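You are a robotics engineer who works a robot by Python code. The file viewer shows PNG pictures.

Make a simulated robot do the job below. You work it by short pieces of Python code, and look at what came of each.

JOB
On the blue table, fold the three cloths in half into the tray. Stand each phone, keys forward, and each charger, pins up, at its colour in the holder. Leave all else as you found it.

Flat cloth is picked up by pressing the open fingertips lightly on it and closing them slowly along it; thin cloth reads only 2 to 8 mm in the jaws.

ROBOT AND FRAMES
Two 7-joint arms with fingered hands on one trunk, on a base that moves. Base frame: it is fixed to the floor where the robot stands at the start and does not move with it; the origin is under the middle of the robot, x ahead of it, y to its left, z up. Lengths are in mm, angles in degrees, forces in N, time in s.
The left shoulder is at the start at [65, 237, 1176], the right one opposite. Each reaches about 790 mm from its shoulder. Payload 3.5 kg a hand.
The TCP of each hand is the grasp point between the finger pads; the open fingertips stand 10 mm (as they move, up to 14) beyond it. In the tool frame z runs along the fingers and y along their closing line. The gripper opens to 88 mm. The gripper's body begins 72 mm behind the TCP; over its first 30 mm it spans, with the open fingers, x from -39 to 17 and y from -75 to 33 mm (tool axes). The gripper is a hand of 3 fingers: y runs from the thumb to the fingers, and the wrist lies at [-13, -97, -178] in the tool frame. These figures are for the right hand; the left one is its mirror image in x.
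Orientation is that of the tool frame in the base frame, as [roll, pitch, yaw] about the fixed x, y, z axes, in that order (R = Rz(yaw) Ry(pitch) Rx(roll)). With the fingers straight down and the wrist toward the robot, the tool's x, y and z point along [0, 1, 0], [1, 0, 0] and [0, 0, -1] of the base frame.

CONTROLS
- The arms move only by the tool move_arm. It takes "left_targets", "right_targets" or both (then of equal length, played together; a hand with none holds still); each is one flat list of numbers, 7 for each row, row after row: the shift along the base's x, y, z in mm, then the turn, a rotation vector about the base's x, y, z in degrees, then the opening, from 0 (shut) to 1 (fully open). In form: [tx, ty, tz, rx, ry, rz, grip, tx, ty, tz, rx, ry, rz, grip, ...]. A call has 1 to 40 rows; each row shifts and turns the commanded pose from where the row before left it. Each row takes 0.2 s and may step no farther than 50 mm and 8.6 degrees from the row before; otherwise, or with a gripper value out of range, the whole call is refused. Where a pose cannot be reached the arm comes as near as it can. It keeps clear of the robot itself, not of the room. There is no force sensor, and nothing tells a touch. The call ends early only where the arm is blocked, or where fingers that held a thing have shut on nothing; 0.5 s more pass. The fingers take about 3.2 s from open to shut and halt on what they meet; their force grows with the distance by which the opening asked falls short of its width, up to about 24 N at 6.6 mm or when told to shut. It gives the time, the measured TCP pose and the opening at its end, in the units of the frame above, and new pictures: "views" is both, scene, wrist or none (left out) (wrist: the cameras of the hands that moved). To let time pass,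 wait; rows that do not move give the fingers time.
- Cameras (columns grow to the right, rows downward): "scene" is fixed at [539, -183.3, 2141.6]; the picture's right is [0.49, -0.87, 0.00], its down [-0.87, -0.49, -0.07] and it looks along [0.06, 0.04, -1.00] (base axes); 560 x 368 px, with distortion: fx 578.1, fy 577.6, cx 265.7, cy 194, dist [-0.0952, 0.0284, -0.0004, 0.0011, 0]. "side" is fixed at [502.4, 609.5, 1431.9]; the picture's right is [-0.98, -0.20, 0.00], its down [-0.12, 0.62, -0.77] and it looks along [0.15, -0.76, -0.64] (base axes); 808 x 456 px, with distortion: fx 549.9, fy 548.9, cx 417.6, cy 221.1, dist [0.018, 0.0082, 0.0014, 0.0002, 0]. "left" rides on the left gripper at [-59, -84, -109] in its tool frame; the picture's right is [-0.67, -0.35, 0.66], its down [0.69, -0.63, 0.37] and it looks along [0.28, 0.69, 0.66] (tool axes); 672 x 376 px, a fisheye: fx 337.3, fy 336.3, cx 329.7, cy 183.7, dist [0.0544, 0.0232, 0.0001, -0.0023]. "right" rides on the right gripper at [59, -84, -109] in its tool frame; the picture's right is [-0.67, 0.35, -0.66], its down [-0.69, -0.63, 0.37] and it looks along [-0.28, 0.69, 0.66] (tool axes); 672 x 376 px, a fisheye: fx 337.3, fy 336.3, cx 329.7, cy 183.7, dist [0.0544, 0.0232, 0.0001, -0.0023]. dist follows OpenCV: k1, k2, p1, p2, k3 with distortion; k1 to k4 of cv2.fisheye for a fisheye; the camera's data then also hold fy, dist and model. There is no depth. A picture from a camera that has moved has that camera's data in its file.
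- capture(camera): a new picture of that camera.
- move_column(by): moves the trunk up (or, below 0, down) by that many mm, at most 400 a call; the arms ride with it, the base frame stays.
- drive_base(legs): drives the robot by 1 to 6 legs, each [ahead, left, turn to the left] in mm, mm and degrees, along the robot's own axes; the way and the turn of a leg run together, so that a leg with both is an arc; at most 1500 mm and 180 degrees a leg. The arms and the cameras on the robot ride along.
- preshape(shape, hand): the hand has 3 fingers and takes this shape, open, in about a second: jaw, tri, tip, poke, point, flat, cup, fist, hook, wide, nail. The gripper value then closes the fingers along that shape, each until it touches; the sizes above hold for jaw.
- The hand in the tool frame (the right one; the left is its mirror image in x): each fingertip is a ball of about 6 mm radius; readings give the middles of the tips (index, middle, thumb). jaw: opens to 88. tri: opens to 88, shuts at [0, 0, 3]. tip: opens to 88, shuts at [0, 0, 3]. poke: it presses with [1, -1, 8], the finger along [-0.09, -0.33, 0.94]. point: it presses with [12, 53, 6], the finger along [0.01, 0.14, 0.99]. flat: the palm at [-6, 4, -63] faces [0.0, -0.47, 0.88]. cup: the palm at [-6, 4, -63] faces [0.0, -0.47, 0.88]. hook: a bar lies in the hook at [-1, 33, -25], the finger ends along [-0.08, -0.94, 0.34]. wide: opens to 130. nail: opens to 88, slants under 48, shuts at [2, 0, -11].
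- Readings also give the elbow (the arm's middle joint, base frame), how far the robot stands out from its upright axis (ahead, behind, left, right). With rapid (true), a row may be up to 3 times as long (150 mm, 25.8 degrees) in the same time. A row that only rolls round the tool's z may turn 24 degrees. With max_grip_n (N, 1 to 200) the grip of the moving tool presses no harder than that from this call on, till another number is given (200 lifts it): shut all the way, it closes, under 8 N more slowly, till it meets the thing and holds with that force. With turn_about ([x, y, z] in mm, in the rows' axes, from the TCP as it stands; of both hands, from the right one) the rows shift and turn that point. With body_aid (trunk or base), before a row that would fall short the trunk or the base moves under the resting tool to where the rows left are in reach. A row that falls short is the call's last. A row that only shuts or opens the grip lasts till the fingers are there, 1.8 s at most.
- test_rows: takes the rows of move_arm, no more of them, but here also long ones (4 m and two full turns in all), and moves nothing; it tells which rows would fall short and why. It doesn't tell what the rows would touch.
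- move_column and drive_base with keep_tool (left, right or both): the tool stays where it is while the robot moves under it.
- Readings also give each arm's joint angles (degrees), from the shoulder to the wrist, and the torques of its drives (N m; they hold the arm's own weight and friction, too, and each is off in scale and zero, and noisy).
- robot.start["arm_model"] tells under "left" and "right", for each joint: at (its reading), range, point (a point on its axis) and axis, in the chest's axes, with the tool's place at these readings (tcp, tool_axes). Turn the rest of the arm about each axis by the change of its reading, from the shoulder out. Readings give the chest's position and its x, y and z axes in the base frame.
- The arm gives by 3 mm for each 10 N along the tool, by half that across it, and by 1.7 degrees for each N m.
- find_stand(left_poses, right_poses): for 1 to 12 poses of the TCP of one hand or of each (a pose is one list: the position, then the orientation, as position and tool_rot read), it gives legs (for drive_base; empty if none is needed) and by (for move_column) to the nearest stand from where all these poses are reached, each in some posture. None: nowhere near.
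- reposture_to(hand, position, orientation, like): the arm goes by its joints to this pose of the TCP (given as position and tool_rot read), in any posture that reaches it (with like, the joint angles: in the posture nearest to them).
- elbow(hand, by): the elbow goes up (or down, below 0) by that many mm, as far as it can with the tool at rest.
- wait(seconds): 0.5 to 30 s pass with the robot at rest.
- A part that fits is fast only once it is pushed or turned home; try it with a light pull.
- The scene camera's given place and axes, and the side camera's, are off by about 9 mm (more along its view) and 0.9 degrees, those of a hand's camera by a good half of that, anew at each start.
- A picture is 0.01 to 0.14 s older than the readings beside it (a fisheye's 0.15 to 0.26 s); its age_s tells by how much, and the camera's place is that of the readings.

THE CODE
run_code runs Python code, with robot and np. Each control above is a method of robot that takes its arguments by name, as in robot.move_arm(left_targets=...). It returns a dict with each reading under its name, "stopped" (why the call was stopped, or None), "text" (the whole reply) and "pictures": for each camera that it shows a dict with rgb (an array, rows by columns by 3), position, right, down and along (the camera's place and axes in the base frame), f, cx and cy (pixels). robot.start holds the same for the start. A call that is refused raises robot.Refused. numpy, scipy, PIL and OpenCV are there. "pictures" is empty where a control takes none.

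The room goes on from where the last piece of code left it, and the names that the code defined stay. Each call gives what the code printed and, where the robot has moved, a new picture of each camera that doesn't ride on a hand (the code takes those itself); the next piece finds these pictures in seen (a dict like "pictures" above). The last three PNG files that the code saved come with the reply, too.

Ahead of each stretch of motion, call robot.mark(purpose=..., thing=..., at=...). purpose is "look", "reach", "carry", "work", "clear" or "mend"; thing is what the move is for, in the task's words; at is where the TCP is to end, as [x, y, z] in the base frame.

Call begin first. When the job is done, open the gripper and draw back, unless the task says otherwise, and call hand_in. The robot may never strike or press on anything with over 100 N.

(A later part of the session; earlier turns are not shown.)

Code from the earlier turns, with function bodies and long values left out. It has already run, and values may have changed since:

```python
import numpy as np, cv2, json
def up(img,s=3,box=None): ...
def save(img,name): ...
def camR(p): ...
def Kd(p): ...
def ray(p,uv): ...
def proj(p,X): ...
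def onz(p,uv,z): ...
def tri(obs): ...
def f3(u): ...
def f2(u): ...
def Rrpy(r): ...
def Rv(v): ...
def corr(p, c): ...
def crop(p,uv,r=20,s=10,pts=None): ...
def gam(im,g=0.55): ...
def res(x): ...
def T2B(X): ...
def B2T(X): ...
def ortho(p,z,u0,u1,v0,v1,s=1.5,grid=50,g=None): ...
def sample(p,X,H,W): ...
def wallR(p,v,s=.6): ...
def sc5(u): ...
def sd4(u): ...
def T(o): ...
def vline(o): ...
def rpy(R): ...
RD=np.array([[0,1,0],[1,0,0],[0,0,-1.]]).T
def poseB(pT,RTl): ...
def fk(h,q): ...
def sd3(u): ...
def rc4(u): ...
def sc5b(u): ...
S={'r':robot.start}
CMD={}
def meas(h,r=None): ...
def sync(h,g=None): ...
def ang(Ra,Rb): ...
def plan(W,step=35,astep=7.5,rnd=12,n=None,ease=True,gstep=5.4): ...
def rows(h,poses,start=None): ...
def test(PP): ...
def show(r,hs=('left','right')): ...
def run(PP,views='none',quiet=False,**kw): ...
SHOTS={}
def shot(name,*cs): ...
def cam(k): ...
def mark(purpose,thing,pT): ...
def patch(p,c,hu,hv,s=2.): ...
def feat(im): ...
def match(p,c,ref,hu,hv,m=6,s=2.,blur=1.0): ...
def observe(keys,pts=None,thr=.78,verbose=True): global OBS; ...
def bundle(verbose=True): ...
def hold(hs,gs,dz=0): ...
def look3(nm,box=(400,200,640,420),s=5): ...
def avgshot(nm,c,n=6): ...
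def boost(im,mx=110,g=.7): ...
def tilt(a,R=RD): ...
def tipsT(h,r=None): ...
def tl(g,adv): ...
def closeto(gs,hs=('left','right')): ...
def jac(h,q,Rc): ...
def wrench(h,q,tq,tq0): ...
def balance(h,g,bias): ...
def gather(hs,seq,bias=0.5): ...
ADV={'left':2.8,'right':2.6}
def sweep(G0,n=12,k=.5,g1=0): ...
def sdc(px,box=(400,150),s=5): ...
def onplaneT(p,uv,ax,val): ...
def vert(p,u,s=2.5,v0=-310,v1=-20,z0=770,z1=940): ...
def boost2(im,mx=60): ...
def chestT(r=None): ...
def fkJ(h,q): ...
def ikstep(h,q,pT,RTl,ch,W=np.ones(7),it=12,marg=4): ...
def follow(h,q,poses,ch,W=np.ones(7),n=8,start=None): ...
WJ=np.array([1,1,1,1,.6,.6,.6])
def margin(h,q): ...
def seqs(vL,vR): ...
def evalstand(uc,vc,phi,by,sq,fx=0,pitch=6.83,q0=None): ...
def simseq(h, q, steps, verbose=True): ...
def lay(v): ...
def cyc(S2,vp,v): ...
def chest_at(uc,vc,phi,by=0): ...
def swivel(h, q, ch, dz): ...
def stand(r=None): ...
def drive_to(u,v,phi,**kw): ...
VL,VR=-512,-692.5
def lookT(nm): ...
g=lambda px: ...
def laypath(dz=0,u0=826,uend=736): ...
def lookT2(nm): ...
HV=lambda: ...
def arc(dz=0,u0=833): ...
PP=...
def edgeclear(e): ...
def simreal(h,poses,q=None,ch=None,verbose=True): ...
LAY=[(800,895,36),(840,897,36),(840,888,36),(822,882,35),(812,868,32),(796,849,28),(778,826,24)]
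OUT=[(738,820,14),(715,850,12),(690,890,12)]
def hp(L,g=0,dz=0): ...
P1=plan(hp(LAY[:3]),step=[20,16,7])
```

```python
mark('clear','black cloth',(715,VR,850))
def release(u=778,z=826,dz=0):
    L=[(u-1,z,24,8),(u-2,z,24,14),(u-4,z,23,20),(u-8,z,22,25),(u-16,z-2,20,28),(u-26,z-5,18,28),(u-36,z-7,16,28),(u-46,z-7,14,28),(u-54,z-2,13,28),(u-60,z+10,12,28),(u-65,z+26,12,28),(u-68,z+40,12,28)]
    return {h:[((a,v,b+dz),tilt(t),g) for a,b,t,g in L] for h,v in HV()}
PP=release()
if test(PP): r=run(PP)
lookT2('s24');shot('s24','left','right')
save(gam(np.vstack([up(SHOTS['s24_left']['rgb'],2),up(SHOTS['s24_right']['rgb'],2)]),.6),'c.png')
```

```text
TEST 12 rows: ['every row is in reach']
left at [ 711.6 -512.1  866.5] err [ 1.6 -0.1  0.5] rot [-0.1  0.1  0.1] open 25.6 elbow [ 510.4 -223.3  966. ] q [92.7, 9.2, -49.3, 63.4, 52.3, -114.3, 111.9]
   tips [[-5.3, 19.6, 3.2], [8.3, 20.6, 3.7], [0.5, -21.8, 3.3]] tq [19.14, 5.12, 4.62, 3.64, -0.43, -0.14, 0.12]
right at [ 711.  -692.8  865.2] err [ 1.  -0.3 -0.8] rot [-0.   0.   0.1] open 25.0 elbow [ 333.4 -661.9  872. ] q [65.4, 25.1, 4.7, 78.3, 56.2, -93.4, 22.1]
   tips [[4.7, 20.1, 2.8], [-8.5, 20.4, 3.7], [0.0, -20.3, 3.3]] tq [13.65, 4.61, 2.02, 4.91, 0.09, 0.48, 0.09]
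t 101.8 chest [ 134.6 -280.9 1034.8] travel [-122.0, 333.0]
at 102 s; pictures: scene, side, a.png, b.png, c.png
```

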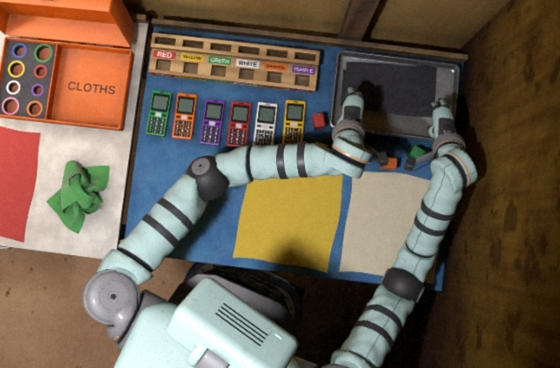

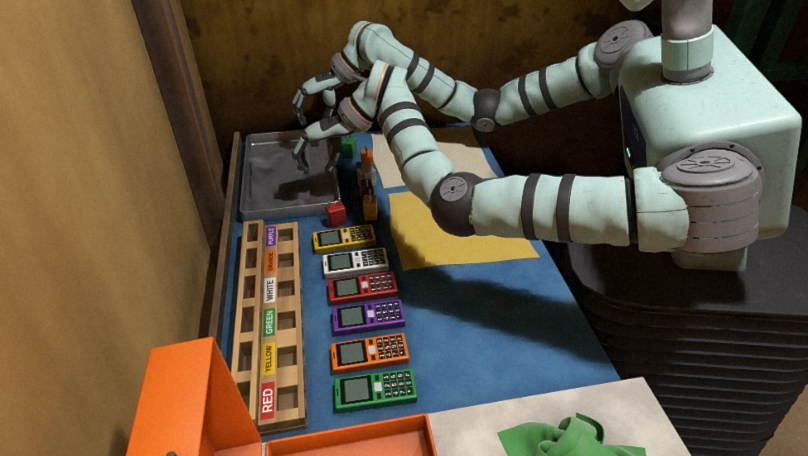

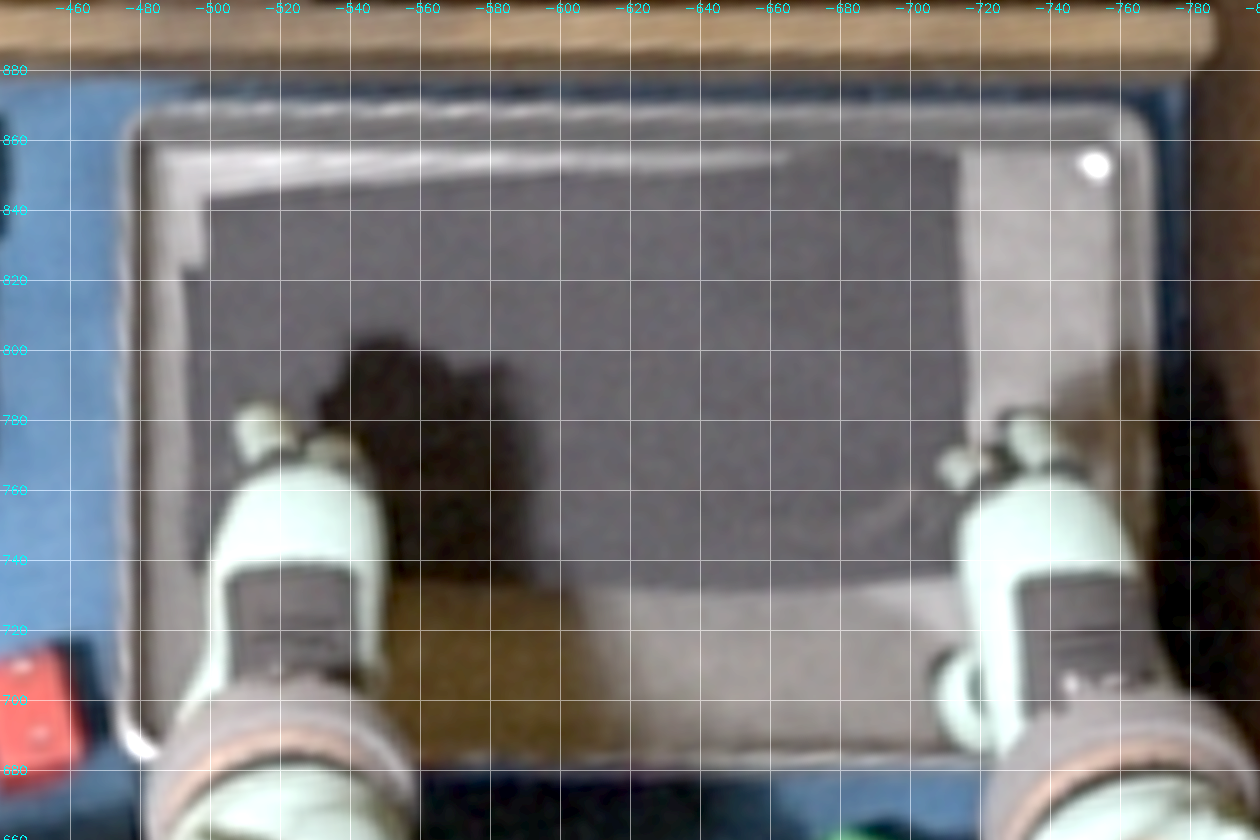

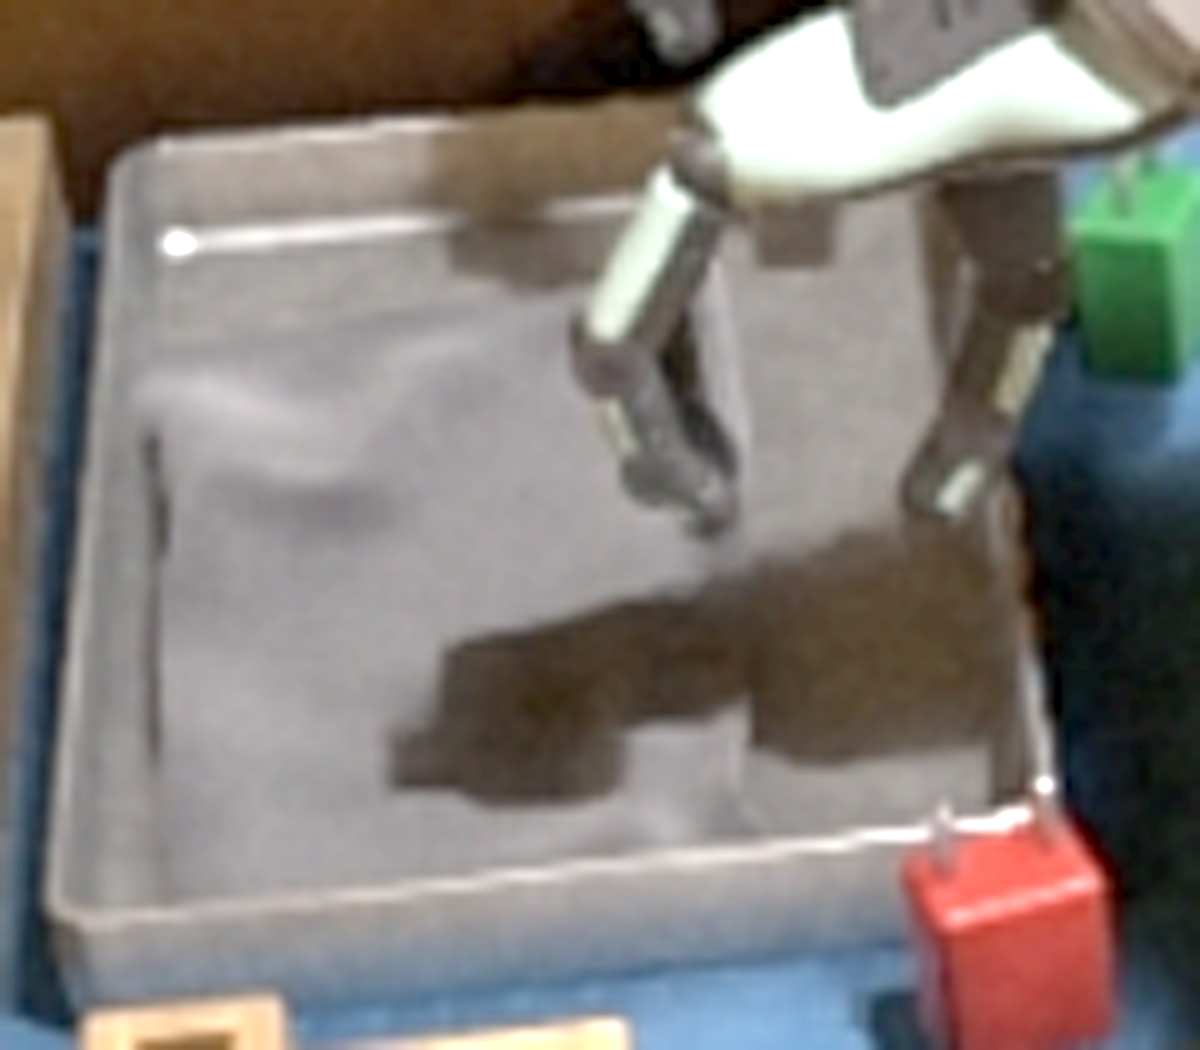

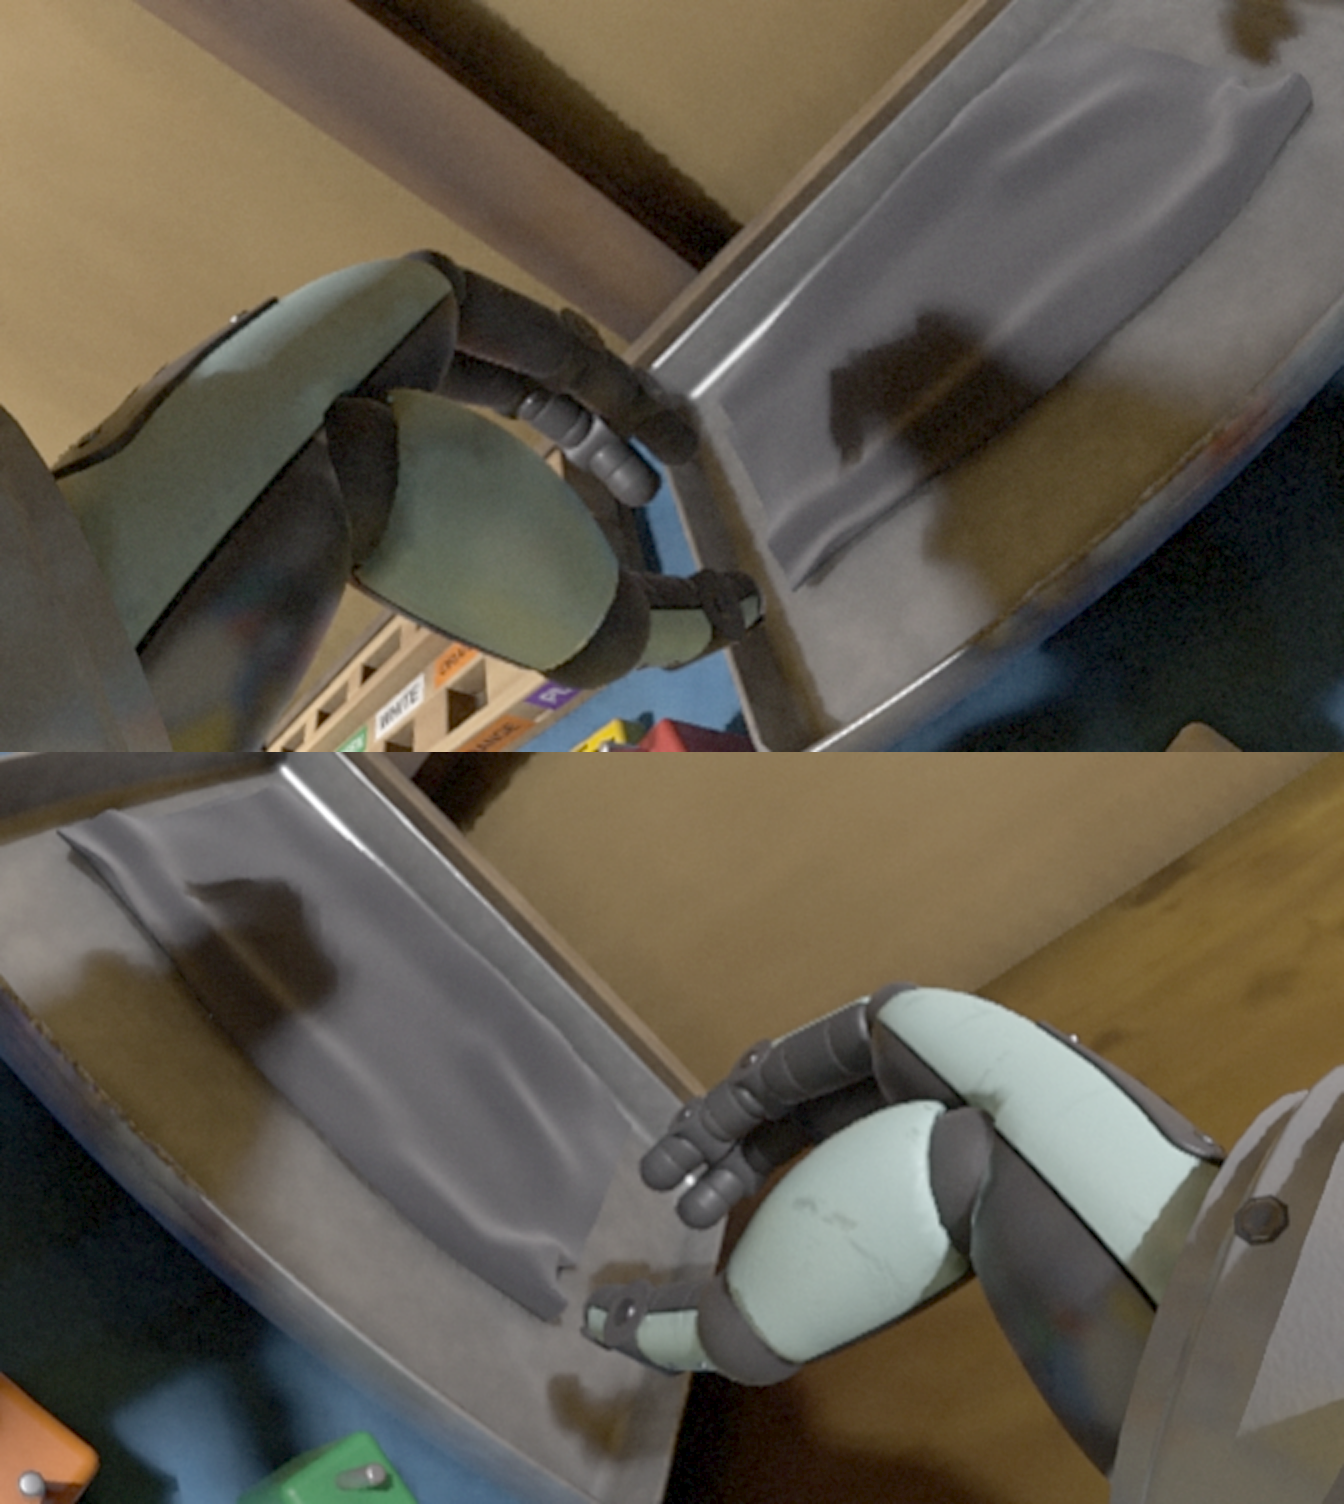

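```python
def chest_at(uc,vc,phi,by=0):
    dz=np.interp(by,[-250,-128,-60,0,200],[-262,-135,-63,0,200]);fx=np.interp(by,[-250,-128,-60,0,100],[115,63,31,8.7,-15]);pt=np.interp(by,[-250,-128,-60,0,100],[27,17,11.2,6.83,2])
    Rz=Rv([0,0,phi]);return np.array([uc,vc,1169+dz])+Rz@np.array([fx,0,0]),Rz@Rv([0,pt,0])
st=stand();print(st,chest_at(*st,-128)[0],chestT()[0])
def simseq(h,q,steps,verbose=True):
    out=[];q=np.array(q,float);last=None
    for stn,pose in steps:
        if last is not None and stn!=last[0] and pose is not None and pose[0] is not None and len(pose)>2:
            for s in np.linspace(0,1,7)[1:]:
                ch=chest_at(*(np.array(last[0])*(1-s)+np.array(stn)*s));q,e,Pp=ikstep(h,q,last[1]*(1-s)+np.array(pose[0])*s,pose[1],ch,WJ)
        else:
            ch=chest_at(*stn)
            if pose is None:
                p,R,_,Pp=fkJ(h,q);Pp=Pp@ch[1].T+ch[0];e=0;pose=(ch[1]@p+ch[0],)
            else: q,e,Pp=follow(h,q,[pose],ch,WJ)[0]
        last=(stn,np.array(pose[0],float));out.append((q,e,Pp,last[1]))
    if verbose:
        for q,e,Pp,p in out: print('  ',h[0],p.round(),'e',round(e),'d',round(np.linalg.norm(Pp[5]-Pp[1])),'m',round(margin(h,q)),'el',Pp[3].round(),'edge',round(edgeclear(Pp[3])),'q',q.round())
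    return out
LO=st+(-128,);HI=st+(0,)
def cyc(v,vp):
    return [(HI,((711,v,1000),tilt(12),'k')),(HI,((470,vp,840),tilt(2))),(HI,((470,vp,790),tilt(2))),(HI,((490,vp,790),tilt(8))),(HI,((510,vp*.8+v*.2,930),tilt(18))),(HI,((690,v+8,958),tilt(27))),(LO,((690,v+8,958),tilt(27),'k')),(LO,((840,v,897),tilt(36))),(LO,((778,v,826),tilt(24))),(LO,((711,v,865),tilt(12)))]
for h,v,vy,vw in [('left',VL,-313,-556),('right',VR,-499,-728)]:
    simseq(h,S['r'][h+'_joint angles'],[(LO,None)]+cyc(v,vy)+cyc(v,vw))
```

```text
(np.float64(73.63675967964868), np.float64(-265.26478775721756), -16.9) [ 133.9 -283.6 1034. ] [ 134.6 -280.9 1034.8]
   l [ 709. -513.  868.] e 0 d 530 m 32 el [ 512. -227.  964.] edge 183 q [  93.    9.  -49.   63.   52. -114.  112.]
   l [ 711. -512. 1000.] e 0 d 577 m 24 el [ 441. -247. 1147.] edge 366 q [ 93.   1. -56.  35.  50. -89.  98.]
   l [ 470. -313.  840.] e 0 d 337 m 20 el [364. -30. 916.] edge 135 q [  33.   21.  -53.  122.   52. -144.  133.]
   l [ 470. -313.  790.] e 0 d 362 m 28 el [385. -15. 933.] edge 152 q [  37.   26.  -63.  116.   46. -129.  135.]
   l [ 490. -313.  790.] e 0 d 369 m 30 el [398. -15. 944.] edge 163 q [  41.   28.  -68.  114.   41. -126.  137.]
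   l [ 510. -353.  930.] e 0 d 344 m 10 el [385. -88. 932.] edge 151 q [  42.   13.  -51.  120.   45. -154.  132.]
   l [ 690. -504.  958.] e 0 d 546 m 30 el [ 456. -214. 1110.] edge 329 q [ 86.   7. -73.  56.  42. -96. 121.]
   l [ 690. -504.  958.] e 0 d 492 m 34 el [ 524. -216.  989.] edge 208 q [  97.   13.  -52.   78.   54. -130.  122.]
   l [ 840. -512.  897.] e 0 d 582 m 28 el [ 499. -262. 1015.] edge 234 q [106.   6. -79.  30.  38. -72. 108.]
   l [ 778. -512.  826.] e 0 d 560 m 33 el [ 512. -234.  980.] edge 199 q [ 97.  10. -71.  48.  43. -88. 112.]
   l [ 711. -512.  865.] e 0 d 530 m 34 el [ 518. -222.  976.] edge 195 q [  95.   11.  -55.   63.   56. -112.  114.]
   l [ 711. -512. 1000.] e 0 d 577 m 25 el [ 443. -247. 1152.] edge 371 q [ 94.   2. -60.  35.  54. -88.  99.]
   l [ 470. -556.  840.] e 0 d 537 m 11 el [ 377. -256. 1026.] edge 245 q [  70.  -12.  -65.   60.   52. -117.  134.]
   l [ 470. -556.  790.] e 0 d 554 m 9 el [ 366. -262. 1021.] edge 240 q [  69.  -14.  -72.   51.   49. -105.  132.]
   l [ 490. -556.  790.] e 0 d 559 m 9 el [ 366. -266. 1026.] edge 245 q [  71.  -14.  -76.   48.   46. -102.  133.]
   l [ 510. -547.  930.] e 0 d 513 m 15 el [ 399. -250. 1047.] edge 266 q [  74.   -8.  -63.   70.   50. -132.  139.]
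   l [ 690. -504.  958.] e 0 d 546 m 30 el [ 458. -215. 1117.] edge 336 q [ 87.   7. -76.  56.  45. -96. 123.]
   l [ 690. -504.  958.] e 0 d 492 m 35 el [ 528. -213. 1003.] edge 222 q [  99.   15.  -56.   78.   58. -129.  125.]
   l [ 840. -512.  897.] e 0 d 582 m 28 el [ 499. -262. 1017.] edge 236 q [107.   6. -81.  30.  40. -72. 109.]
   l [ 778. -512.  826.] e 0 d 560 m 33 el [ 513. -234.  985.] edge 204 q [ 99.  10. -73.  48.  45. -87. 113.]
   l [ 711. -512.  865.] e 0 d 530 m 35 el [ 520. -220.  984.] edge 203 q [  96.   12.  -58.   63.   59. -111.  115.]
   r [ 708. -694.  868.] e 0 d 492 m 48 el [ 335. -666.  870.] edge 89 q [ 65.  25.   5.  78.  56. -93.  22.]
   r [ 711. -692. 1000.] e 0 d 549 m 46 el [ 314. -643. 1062.] edge 281 q [ 67.  23.   0.  54.  52. -78.  11.]
   r [ 470. -499.  840.] e 0 d 349 m 25 el [ 120. -553.  874.] edge 230 q [  16.    7.  -17.  119.   38. -105.   42.]
   r [ 470. -499.  790.] e 0 d 374 m 31 el [ 101. -571.  874.] edge 247 q [ 14.  11. -22. 113.  32. -91.  40.]
   r [ 490. -499.  790.] e 0 d 382 m 33 el [ 101. -581.  876.] edge 248 q [ 15.  14. -24. 111.  27. -80.  39.]
   r [ 510. -538.  930.] e 0 d 326 m 20 el [ 143. -600.  891.] edge 217 q [ 23.  15. -12. 124.  41. -96.  40.]
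   r [ 690. -684.  958.] e 0 d 506 m 50 el [ 249. -669.  992.] edge 226 q [ 49.  27.  -8.  73.  50. -55.  11.]
   r [ 690. -684.  958.] e 0 d 442 m 50 el [ 305. -715.  885.] edge 107 q [ 63.  37.  -2.  94.  61. -85.  32.]
   r [ 840. -692.  897.] e 0 d 567 m 42 el [ 379. -651.  935.] edge 154 q [ 80.  26.  -8.  44.  52. -38.  -5.]
   r [ 778. -692.  826.] e 0 d 535 m 50 el [ 340. -670.  882.] edge 101 q [ 67.  27.  -8.  61.  51. -56.   9.]
   r [ 711. -692.  865.] e 0 d 494 m 56 el [ 324. -696.  886.] edge 105 q [ 66.  33.  -6.  77.  62. -87.  27.]
   r [ 711. -692. 1000.] e 0 d 548 m 51 el [ 308. -661. 1071.] edge 290 q [ 67.  28.  -9.  54.  59. -74.  14.]
   r [ 470. -728.  840.] e 0 d 418 m 43 el [  92. -705.  938.] edge 285 q [ 19.  38.  -1. 101.  66. -84.  21.]
   r [ 470. -728.  790.] e 0 d 439 m 49 el [  88. -685.  922.] edge 280 q [ 17.  33.  -1.  95.  61. -76.  13.]
   r [ 490. -728.  790.] e 0 d 446 m 51 el [  93. -673.  914.] edge 272 q [ 17.  30.   1.  93.  58. -69.   6.]
   r [ 510. -721.  930.] e 0 d 393 m 36 el [ 110. -700.  937.] edge 270 q [ 22.  35.   6. 108.  65. -79.  19.]
   r [ 690. -684.  958.] e 0 d 506 m 45 el [ 255. -649.  982.] edge 214 q [ 49.  22.  -1.  73.  48. -59.   6.]
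   r [ 690. -684.  958.] e 0 d 442 m 50 el [ 319. -687.  870.] edge 90 q [ 63.  29.   5.  94.  58. -90.  28.]
   r [ 840. -692.  897.] e 0 d 567 m 42 el [ 381. -642.  931.] edge 150 q [ 80.  23.  -1.  44.  49. -40.  -8.]
   r [ 778. -692.  826.] e 0 d 535 m 46 el [ 344. -655.  874.] edge 93 q [ 67.  23.  -1.  61.  47. -58.   6.]
   r [ 711. -692.  865.] e 0 d 494 m 50 el [ 333. -671.  874.] edge 93 q [ 66.  27.   2.  77.  57. -92.  23.]
at 102 s; pictures: none, as the robot has not moved
```

```python
mark('reach','yellow cloth',(465,-498,790))
def column(by,**kw):
    r=robot.move_column(by=by,**kw);S['r']=r
    for h in CMD: sync(h)
    print('column',r['stopped'],chestT()[0],[ (meas(h)[0],B2T(r[h+'_elbow'])) for h in CMD]);return r
r=column(128)
RY=Rv([0,0,-2.3])
BASE={'left':RY@RD,'right':RY@RD}
CEN={'left':np.array([474.5,-314,787.]),'right':np.array([465.5,-498,787.])}
def tiltB(a,h): return BASE[h]@RD.T@tilt(a)
PP=plan({h:[(CEN[h]+[25,-15,85],tiltB(3,h),46),(CEN[h]+[0,0,25],tiltB(1,h),46)] for h in CEN},step=[38,20])
if test(PP): r=run(PP)
print(tipsT('left'),tipsT('right'))
shot('s25','scene','side','left','right')
save(np.hstack([gam(ortho(cam('s25_left'),782,320,620,-560,-240,2.5,20),.8),gam(ortho(cam('s25_right'),782,320,620,-560,-240,2.5,20),.8)]),'a.png')
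save(boost(ortho(cam('s25_scene'),785,660,900,-800,-440,3.5,20),150),'b.png')
```

```text
column None [  83.7 -265.8 1173.7] [(array([ 712.5, -513.1,  992.7]), array([ 416.6, -261. , 1115. ])), (array([ 711.8, -693.4,  991.4]), array([ 307.8, -648. , 1063. ]))]
TEST 13 rows: ['every row is in reach']
left at [ 473.6 -313.1  815.1] err [-0.9  0.9  3.1] rot [-0.  -0.3 -0.1] open 44.0 elbow [281.9 -46.4 882. ] q [19.0, 10.0, -42.4, 117.4, 25.2, -125.1, 101.1]
   tips [[-4.9, 28.7, 3.2], [9.2, 28.5, 3.5], [1.1, -28.6, 2.2]] tq [8.64, -1.0, 0.98, 5.61, -0.31, -0.03, 0.07]
right at [ 464.3 -496.4  814.2] err [-1.2  1.6  2.2] rot [-0.1  0.  -0.1] open 44.6 elbow [ 107.7 -579.5  882. ] q [15.6, 13.7, -23.5, 116.7, 35.2, -98.4, 48.6]
   tips [[4.7, 28.8, 2.7], [-9.5, 28.5, 4.4], [-0.1, -28.8, 3.4]] tq [7.22, -0.47, 1.71, 5.03, -0.05, 0.32, 0.06]
t 107.4 chest [  81.1 -263.7 1173.7] travel [-250.0, 205.0]
[[ 502.2 -319.2  812.6]
 [ 502.6 -305.1  812.2]
 [ 445.2 -310.8  812.3]] [[ 493.3 -492.9  812. ]
 [ 492.4 -507.1  810.3]
 [ 435.6 -495.3  810.3]]
at 107 s; pictures: scene, side, a.png, b.png
```

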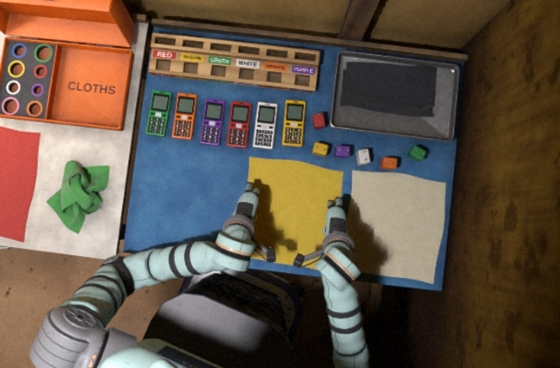

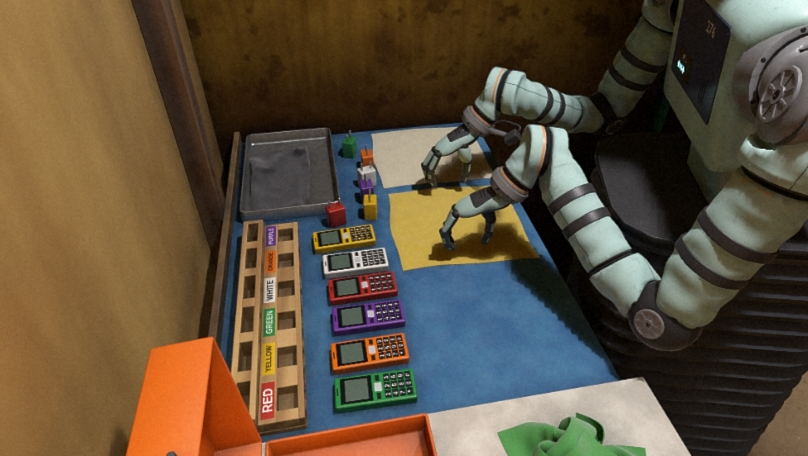

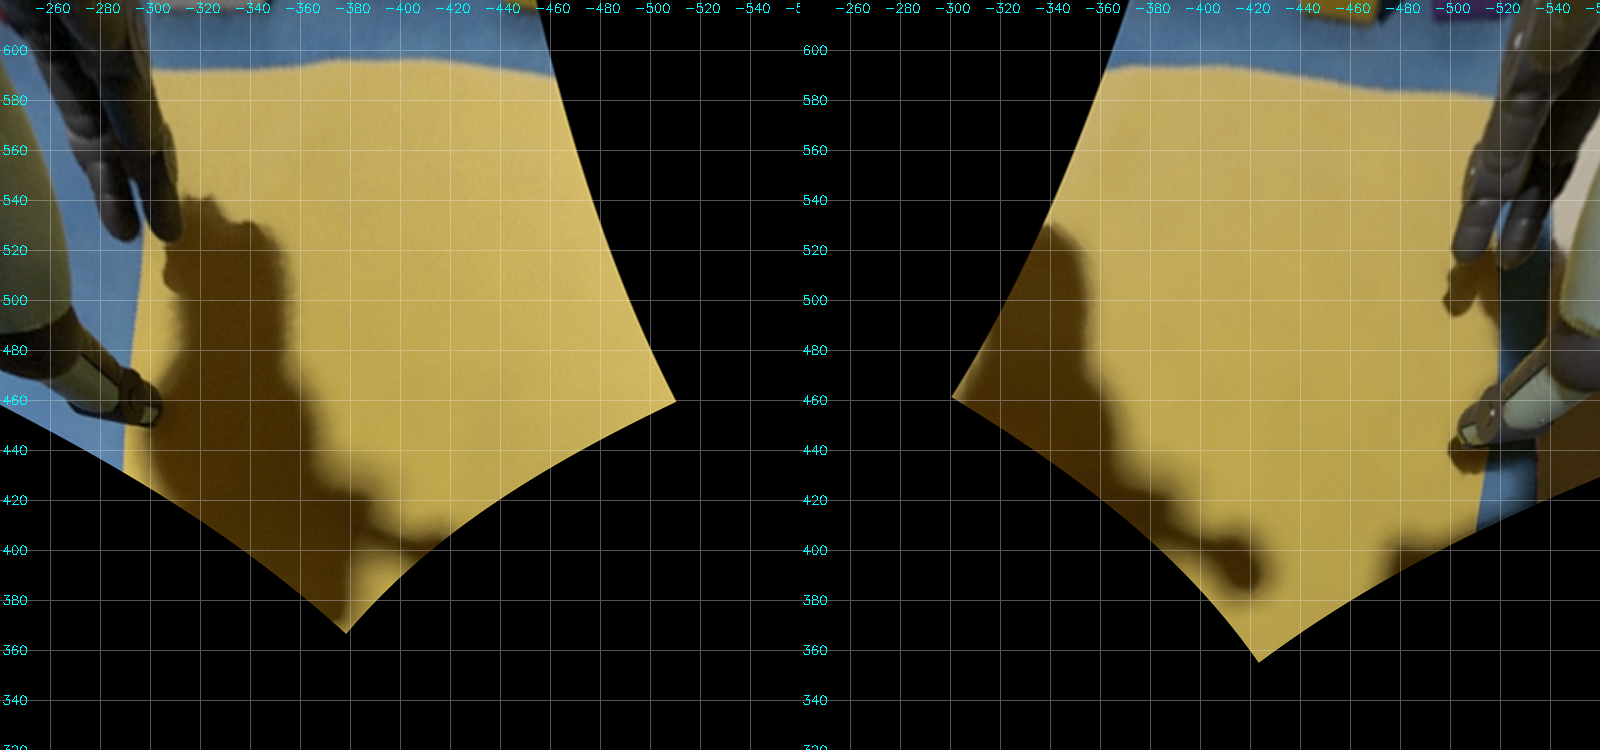

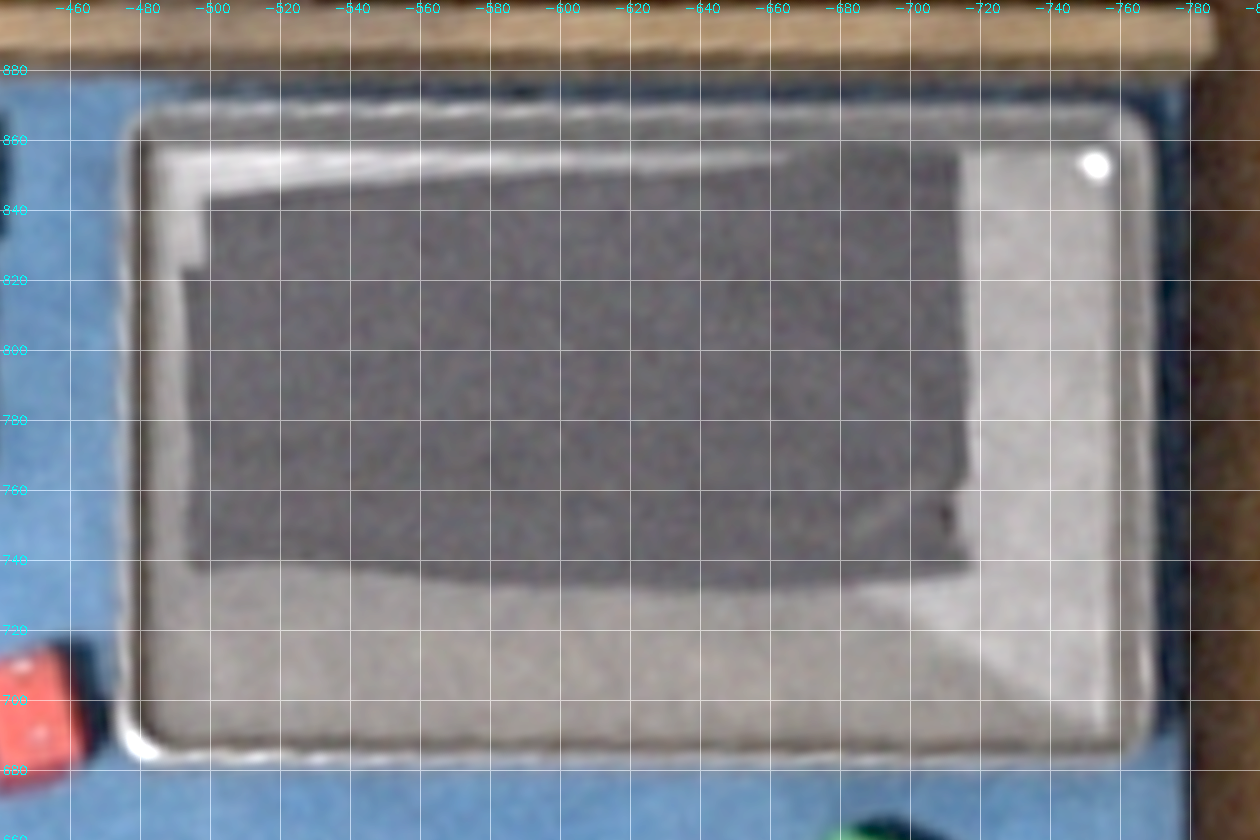

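```python
import inspect
names=['T2B','B2T','Rv','tilt','tiltB','poseB','meas','sync','tipsT','plan','test','run','show','mark','hold','tl','sweep','hp','release','column','drive_to','stand','shot','avgshot','cam','ortho','look3','lookT','lookT2','save','up','gam','boost','simreal','simseq','follow','edgeclear','margin','swivel','chest_at','chestT','fkJ','ikstep','wrench','T','tri','onz','onplaneT','proj','ray','sdc','f2','patch','match','observe','bundle']
names=['T2B','B2T','Rv','tilt','tiltB','poseB','meas','sync','tipsT','plan','test','run','show','mark','hold','tl','sweep','hp','release','column','drive_to','stand','shot','avgshot','cam','ortho','look3','lookT','lookT2','save','up','gam','boost','simreal','simseq','follow','edgeclear','margin']
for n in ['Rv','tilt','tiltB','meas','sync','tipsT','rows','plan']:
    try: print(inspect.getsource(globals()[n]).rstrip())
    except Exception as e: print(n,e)
np.set_printoptions(precision=2,suppress=True,linewidth=160)
print(CMD,BASE,HV())
for h in CMD: print(h,meas(h),tipsT(h))
shot('y0','scene','side','left','right')
save(gam(ortho(cam('y0_scene'),781,300,940,-800,0,1.5,50),.7),'a.png')
save(gam(np.vstack([up(SHOTS['y0_left']['rgb'],2),up(SHOTS['y0_right']['rgb'],2)]),.7),'b.png')
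save(gam(up(SHOTS['y0_side']['rgb'],2),.7),'c.png')
```

```text
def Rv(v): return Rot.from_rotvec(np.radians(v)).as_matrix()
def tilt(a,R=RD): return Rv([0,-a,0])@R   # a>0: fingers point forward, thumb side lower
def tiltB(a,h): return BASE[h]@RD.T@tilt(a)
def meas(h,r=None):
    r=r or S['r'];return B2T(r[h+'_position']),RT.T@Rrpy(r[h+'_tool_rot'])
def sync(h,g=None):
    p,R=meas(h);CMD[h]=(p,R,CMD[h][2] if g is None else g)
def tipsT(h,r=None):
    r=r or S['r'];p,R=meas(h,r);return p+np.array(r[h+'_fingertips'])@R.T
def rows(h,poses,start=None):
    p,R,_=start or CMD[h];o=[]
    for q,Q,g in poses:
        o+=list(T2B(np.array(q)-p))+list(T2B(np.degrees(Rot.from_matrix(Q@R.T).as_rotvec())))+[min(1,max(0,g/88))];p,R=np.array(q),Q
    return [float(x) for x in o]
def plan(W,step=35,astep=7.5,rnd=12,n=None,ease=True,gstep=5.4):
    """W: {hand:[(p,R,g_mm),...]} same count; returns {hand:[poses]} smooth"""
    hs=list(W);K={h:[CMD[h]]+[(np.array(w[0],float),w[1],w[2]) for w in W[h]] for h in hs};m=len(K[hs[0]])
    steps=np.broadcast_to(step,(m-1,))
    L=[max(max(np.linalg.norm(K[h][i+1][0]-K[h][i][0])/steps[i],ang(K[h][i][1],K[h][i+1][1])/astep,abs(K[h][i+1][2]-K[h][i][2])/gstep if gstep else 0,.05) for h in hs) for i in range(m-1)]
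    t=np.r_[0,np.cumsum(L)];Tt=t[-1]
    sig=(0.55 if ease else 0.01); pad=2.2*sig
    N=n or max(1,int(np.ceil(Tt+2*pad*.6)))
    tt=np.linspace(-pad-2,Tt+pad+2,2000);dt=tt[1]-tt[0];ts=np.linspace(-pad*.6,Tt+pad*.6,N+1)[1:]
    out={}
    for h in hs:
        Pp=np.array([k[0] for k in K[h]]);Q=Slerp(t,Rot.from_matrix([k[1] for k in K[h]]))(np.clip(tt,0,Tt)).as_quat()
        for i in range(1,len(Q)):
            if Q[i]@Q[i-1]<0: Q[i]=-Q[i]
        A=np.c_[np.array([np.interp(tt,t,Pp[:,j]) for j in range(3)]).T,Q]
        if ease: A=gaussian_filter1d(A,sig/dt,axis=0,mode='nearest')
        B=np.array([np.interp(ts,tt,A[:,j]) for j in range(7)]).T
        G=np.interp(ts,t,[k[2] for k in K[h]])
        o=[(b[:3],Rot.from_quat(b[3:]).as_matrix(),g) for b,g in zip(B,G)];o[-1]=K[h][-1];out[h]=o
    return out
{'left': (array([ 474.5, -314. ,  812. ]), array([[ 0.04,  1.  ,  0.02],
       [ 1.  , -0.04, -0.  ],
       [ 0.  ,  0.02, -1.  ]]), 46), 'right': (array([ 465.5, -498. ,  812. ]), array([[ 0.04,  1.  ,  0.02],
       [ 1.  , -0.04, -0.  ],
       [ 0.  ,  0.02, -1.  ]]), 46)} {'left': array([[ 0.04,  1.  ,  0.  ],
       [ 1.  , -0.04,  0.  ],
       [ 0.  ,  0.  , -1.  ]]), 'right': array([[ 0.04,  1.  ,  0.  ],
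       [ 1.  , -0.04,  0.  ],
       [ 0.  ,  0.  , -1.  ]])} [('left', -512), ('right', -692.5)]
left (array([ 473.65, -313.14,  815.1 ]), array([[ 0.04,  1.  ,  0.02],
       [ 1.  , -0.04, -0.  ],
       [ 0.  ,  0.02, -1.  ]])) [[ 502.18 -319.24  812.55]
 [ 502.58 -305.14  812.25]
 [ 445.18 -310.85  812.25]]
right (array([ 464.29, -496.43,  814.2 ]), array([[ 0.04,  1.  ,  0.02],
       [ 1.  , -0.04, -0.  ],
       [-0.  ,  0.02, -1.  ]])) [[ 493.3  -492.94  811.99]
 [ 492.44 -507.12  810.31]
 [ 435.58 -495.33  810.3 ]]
at 107 s; pictures: a.png, b.png, c.png
```

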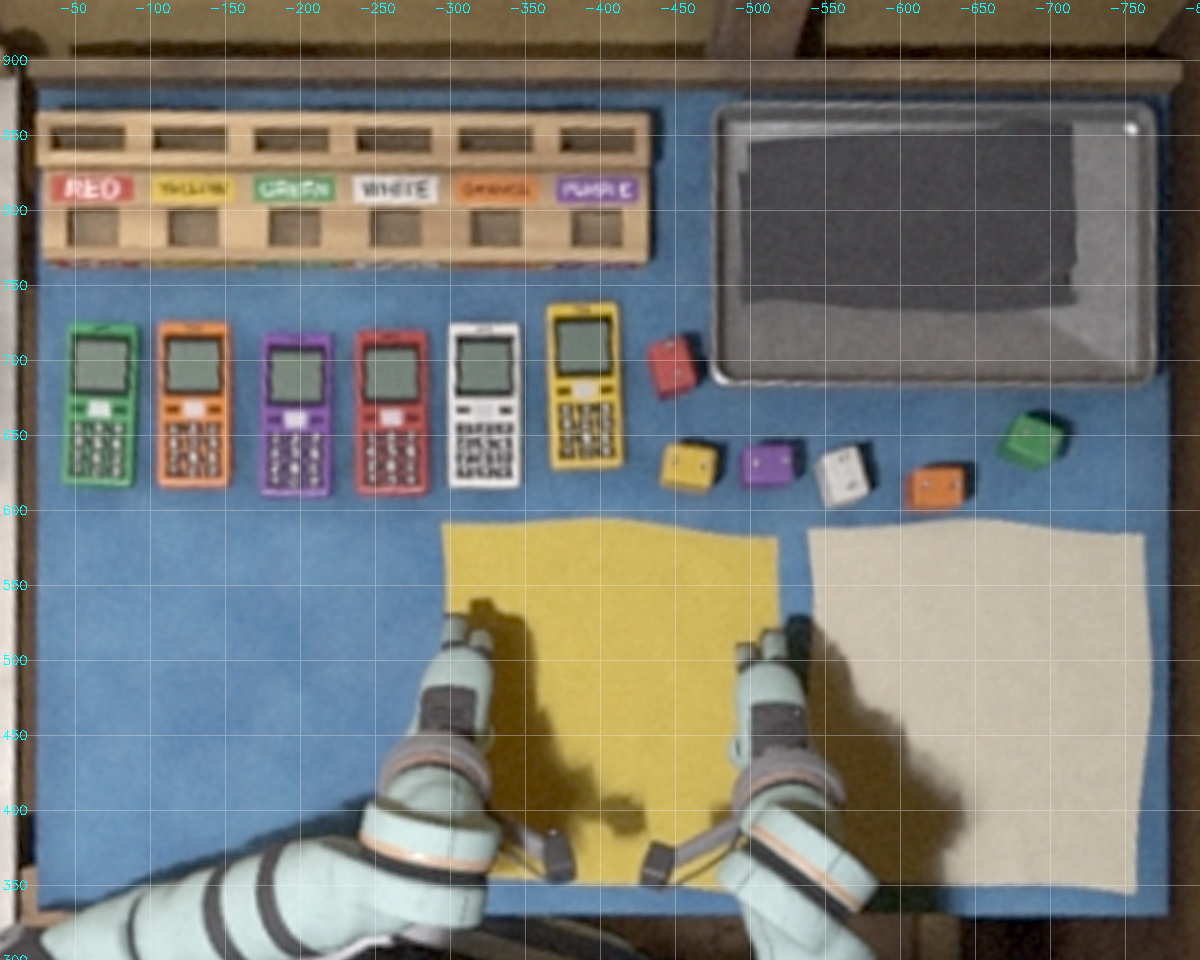

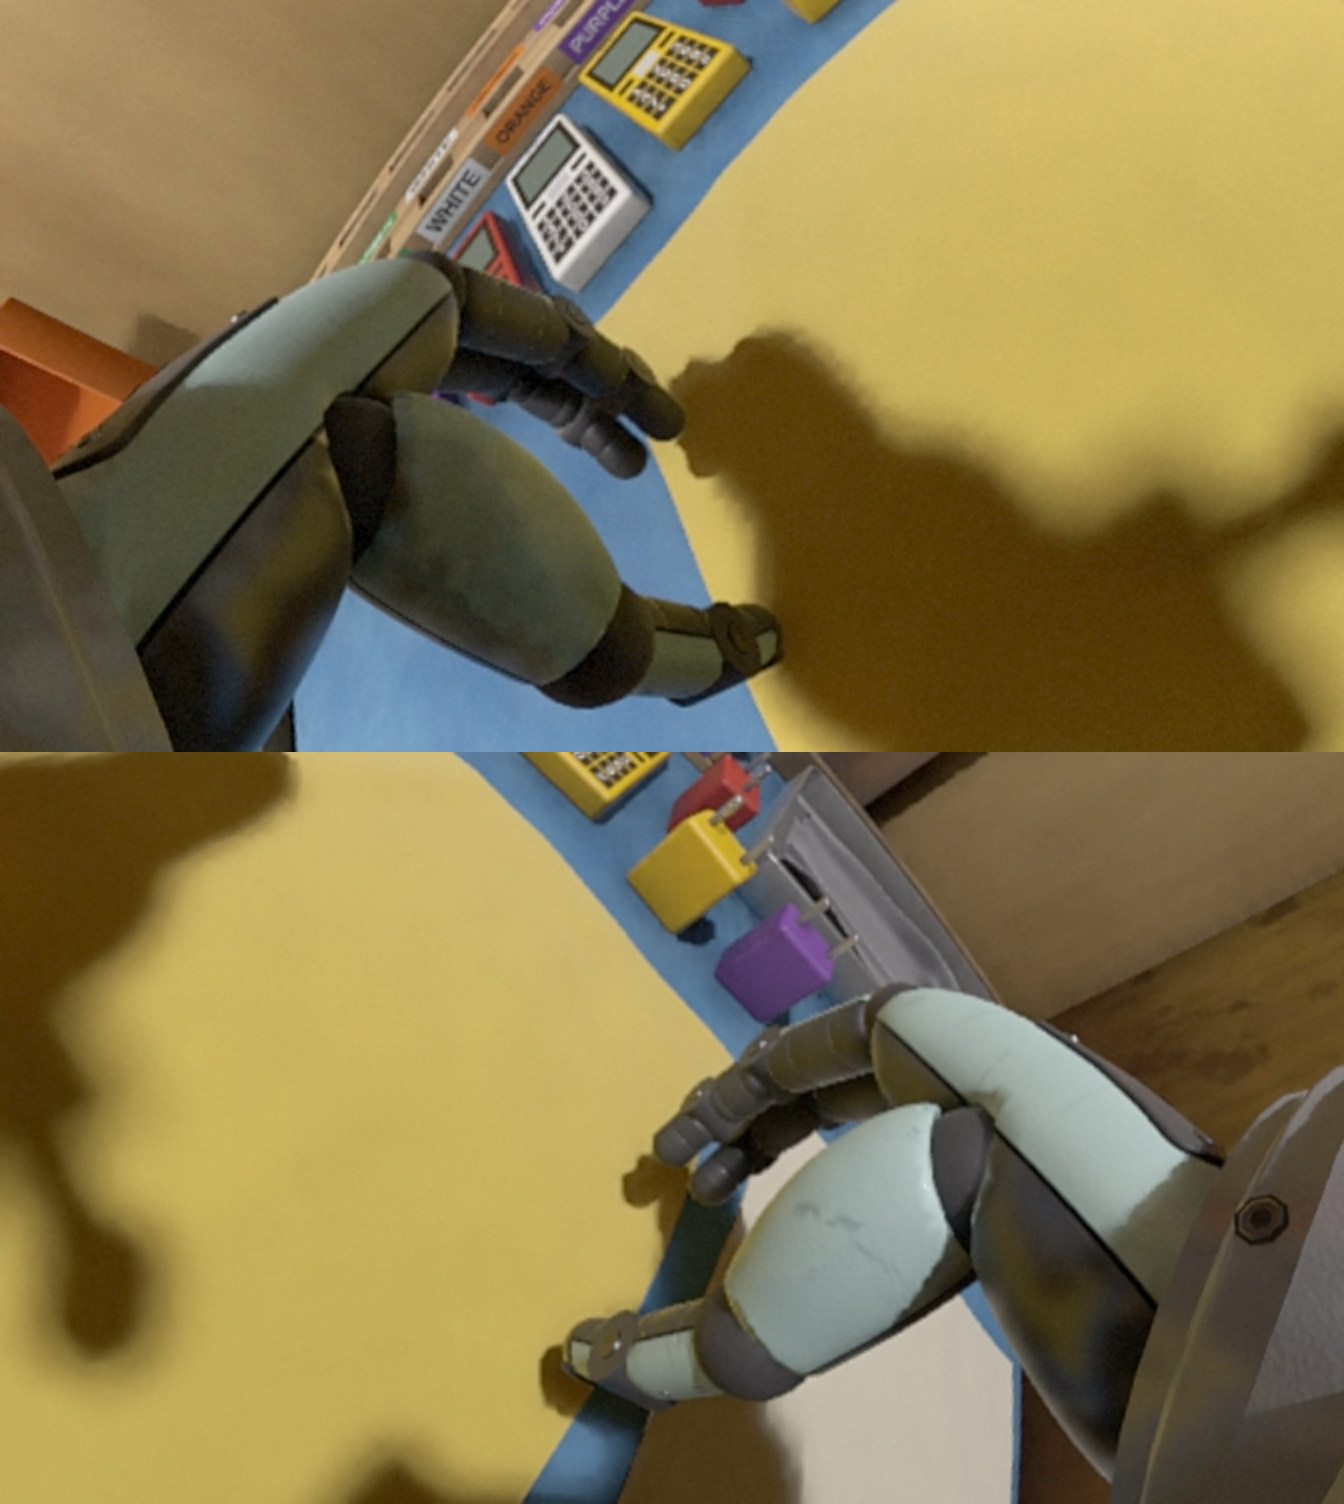

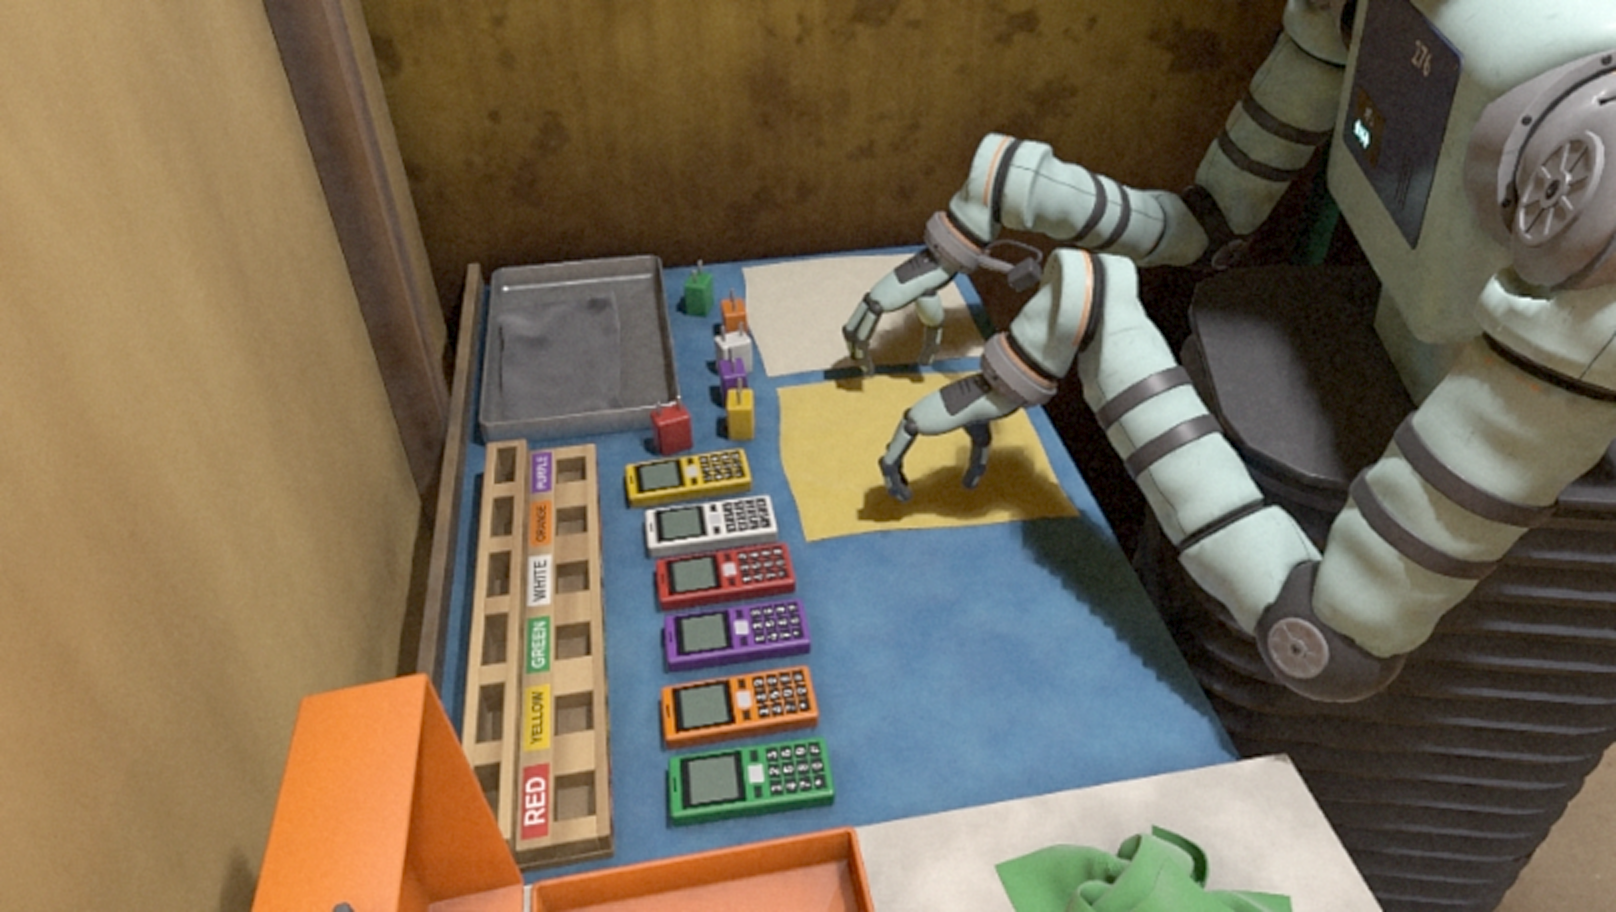

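```python
for h in CMD:
    p,R=meas(h);CMD[h]=(p,CMD[h][1],46)
def advg(g,h): return np.interp(g,[28,46],[ADV[h],1.3])
def sweep2(G0=46,n=10,k=.5):
    PP={}
    for h in CEN:
        gs=list(np.linspace(G0,0,n+1)[1:])+[0]
        PP[h]=[(np.array(CEN[h],float)+[k*(G0-max(g,4)),0,.03*(i%2)],tiltB(tl(max(g,8),advg(g,h)),h),g) for i,g in enumerate(gs)]
    return PP
CEN={'left':np.array([475.5,-314,787.2]),'right':np.array([466.5,-498,787.2])}
PP={h:[(CEN[h]+[0,0,dz],tiltB(1.3,h),46) for dz in (17,8,3,0)] for h in CEN}
TQ0={h:np.array(S['r'][h+'_joint torques']) for h in CEN}
r=run(PP)
for h in CEN: print(tipsT(h))
```

```text
left at [ 474.89 -314.31  791.2 ] err [-0.61 -0.31  4.  ] rot [-0.09  0.2  -0.1 ] open 45.2 elbow [289.72 -35.56 884.  ] q [19.7, 12.5, -44.8, 113.8, 23.9, -119.5, 102.5]
   tips [[-4.9, 28.7, 3.2], [8.8, 28.9, 2.6], [0.2, -28.4, 2.5]] tq [3.88, 1.5, 0.45, 1.85, 0.7, -0.28, -0.14]
right at [ 466.64 -498.06  790.6 ] err [ 0.14 -0.06  3.4 ] rot [-0.  -0.1  0. ] open 44.8 elbow [ 102.26 -584.76  882.  ] q [14.8, 15.0, -24.9, 112.9, 32.2, -91.3, 46.8]
   tips [[4.7, 28.8, 2.7], [-9.5, 28.5, 4.4], [-0.7, -28.5, 2.0]] tq [3.89, 0.39, 0.85, 1.77, 0.15, -0.37, 0.01]
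t 108.7 chest [  79.42 -263.35 1173.4 ] travel [-250.0, 205.0]
[[ 503.42 -320.42  788.56]
 [ 504.18 -306.73  789.14]
 [ 446.58 -312.93  788.15]]
[[ 495.67 -494.52  788.6 ]
 [ 494.84 -508.7   786.9 ]
 [ 438.19 -497.62  787.9 ]]
at 109 s; pictures: scene, side
```

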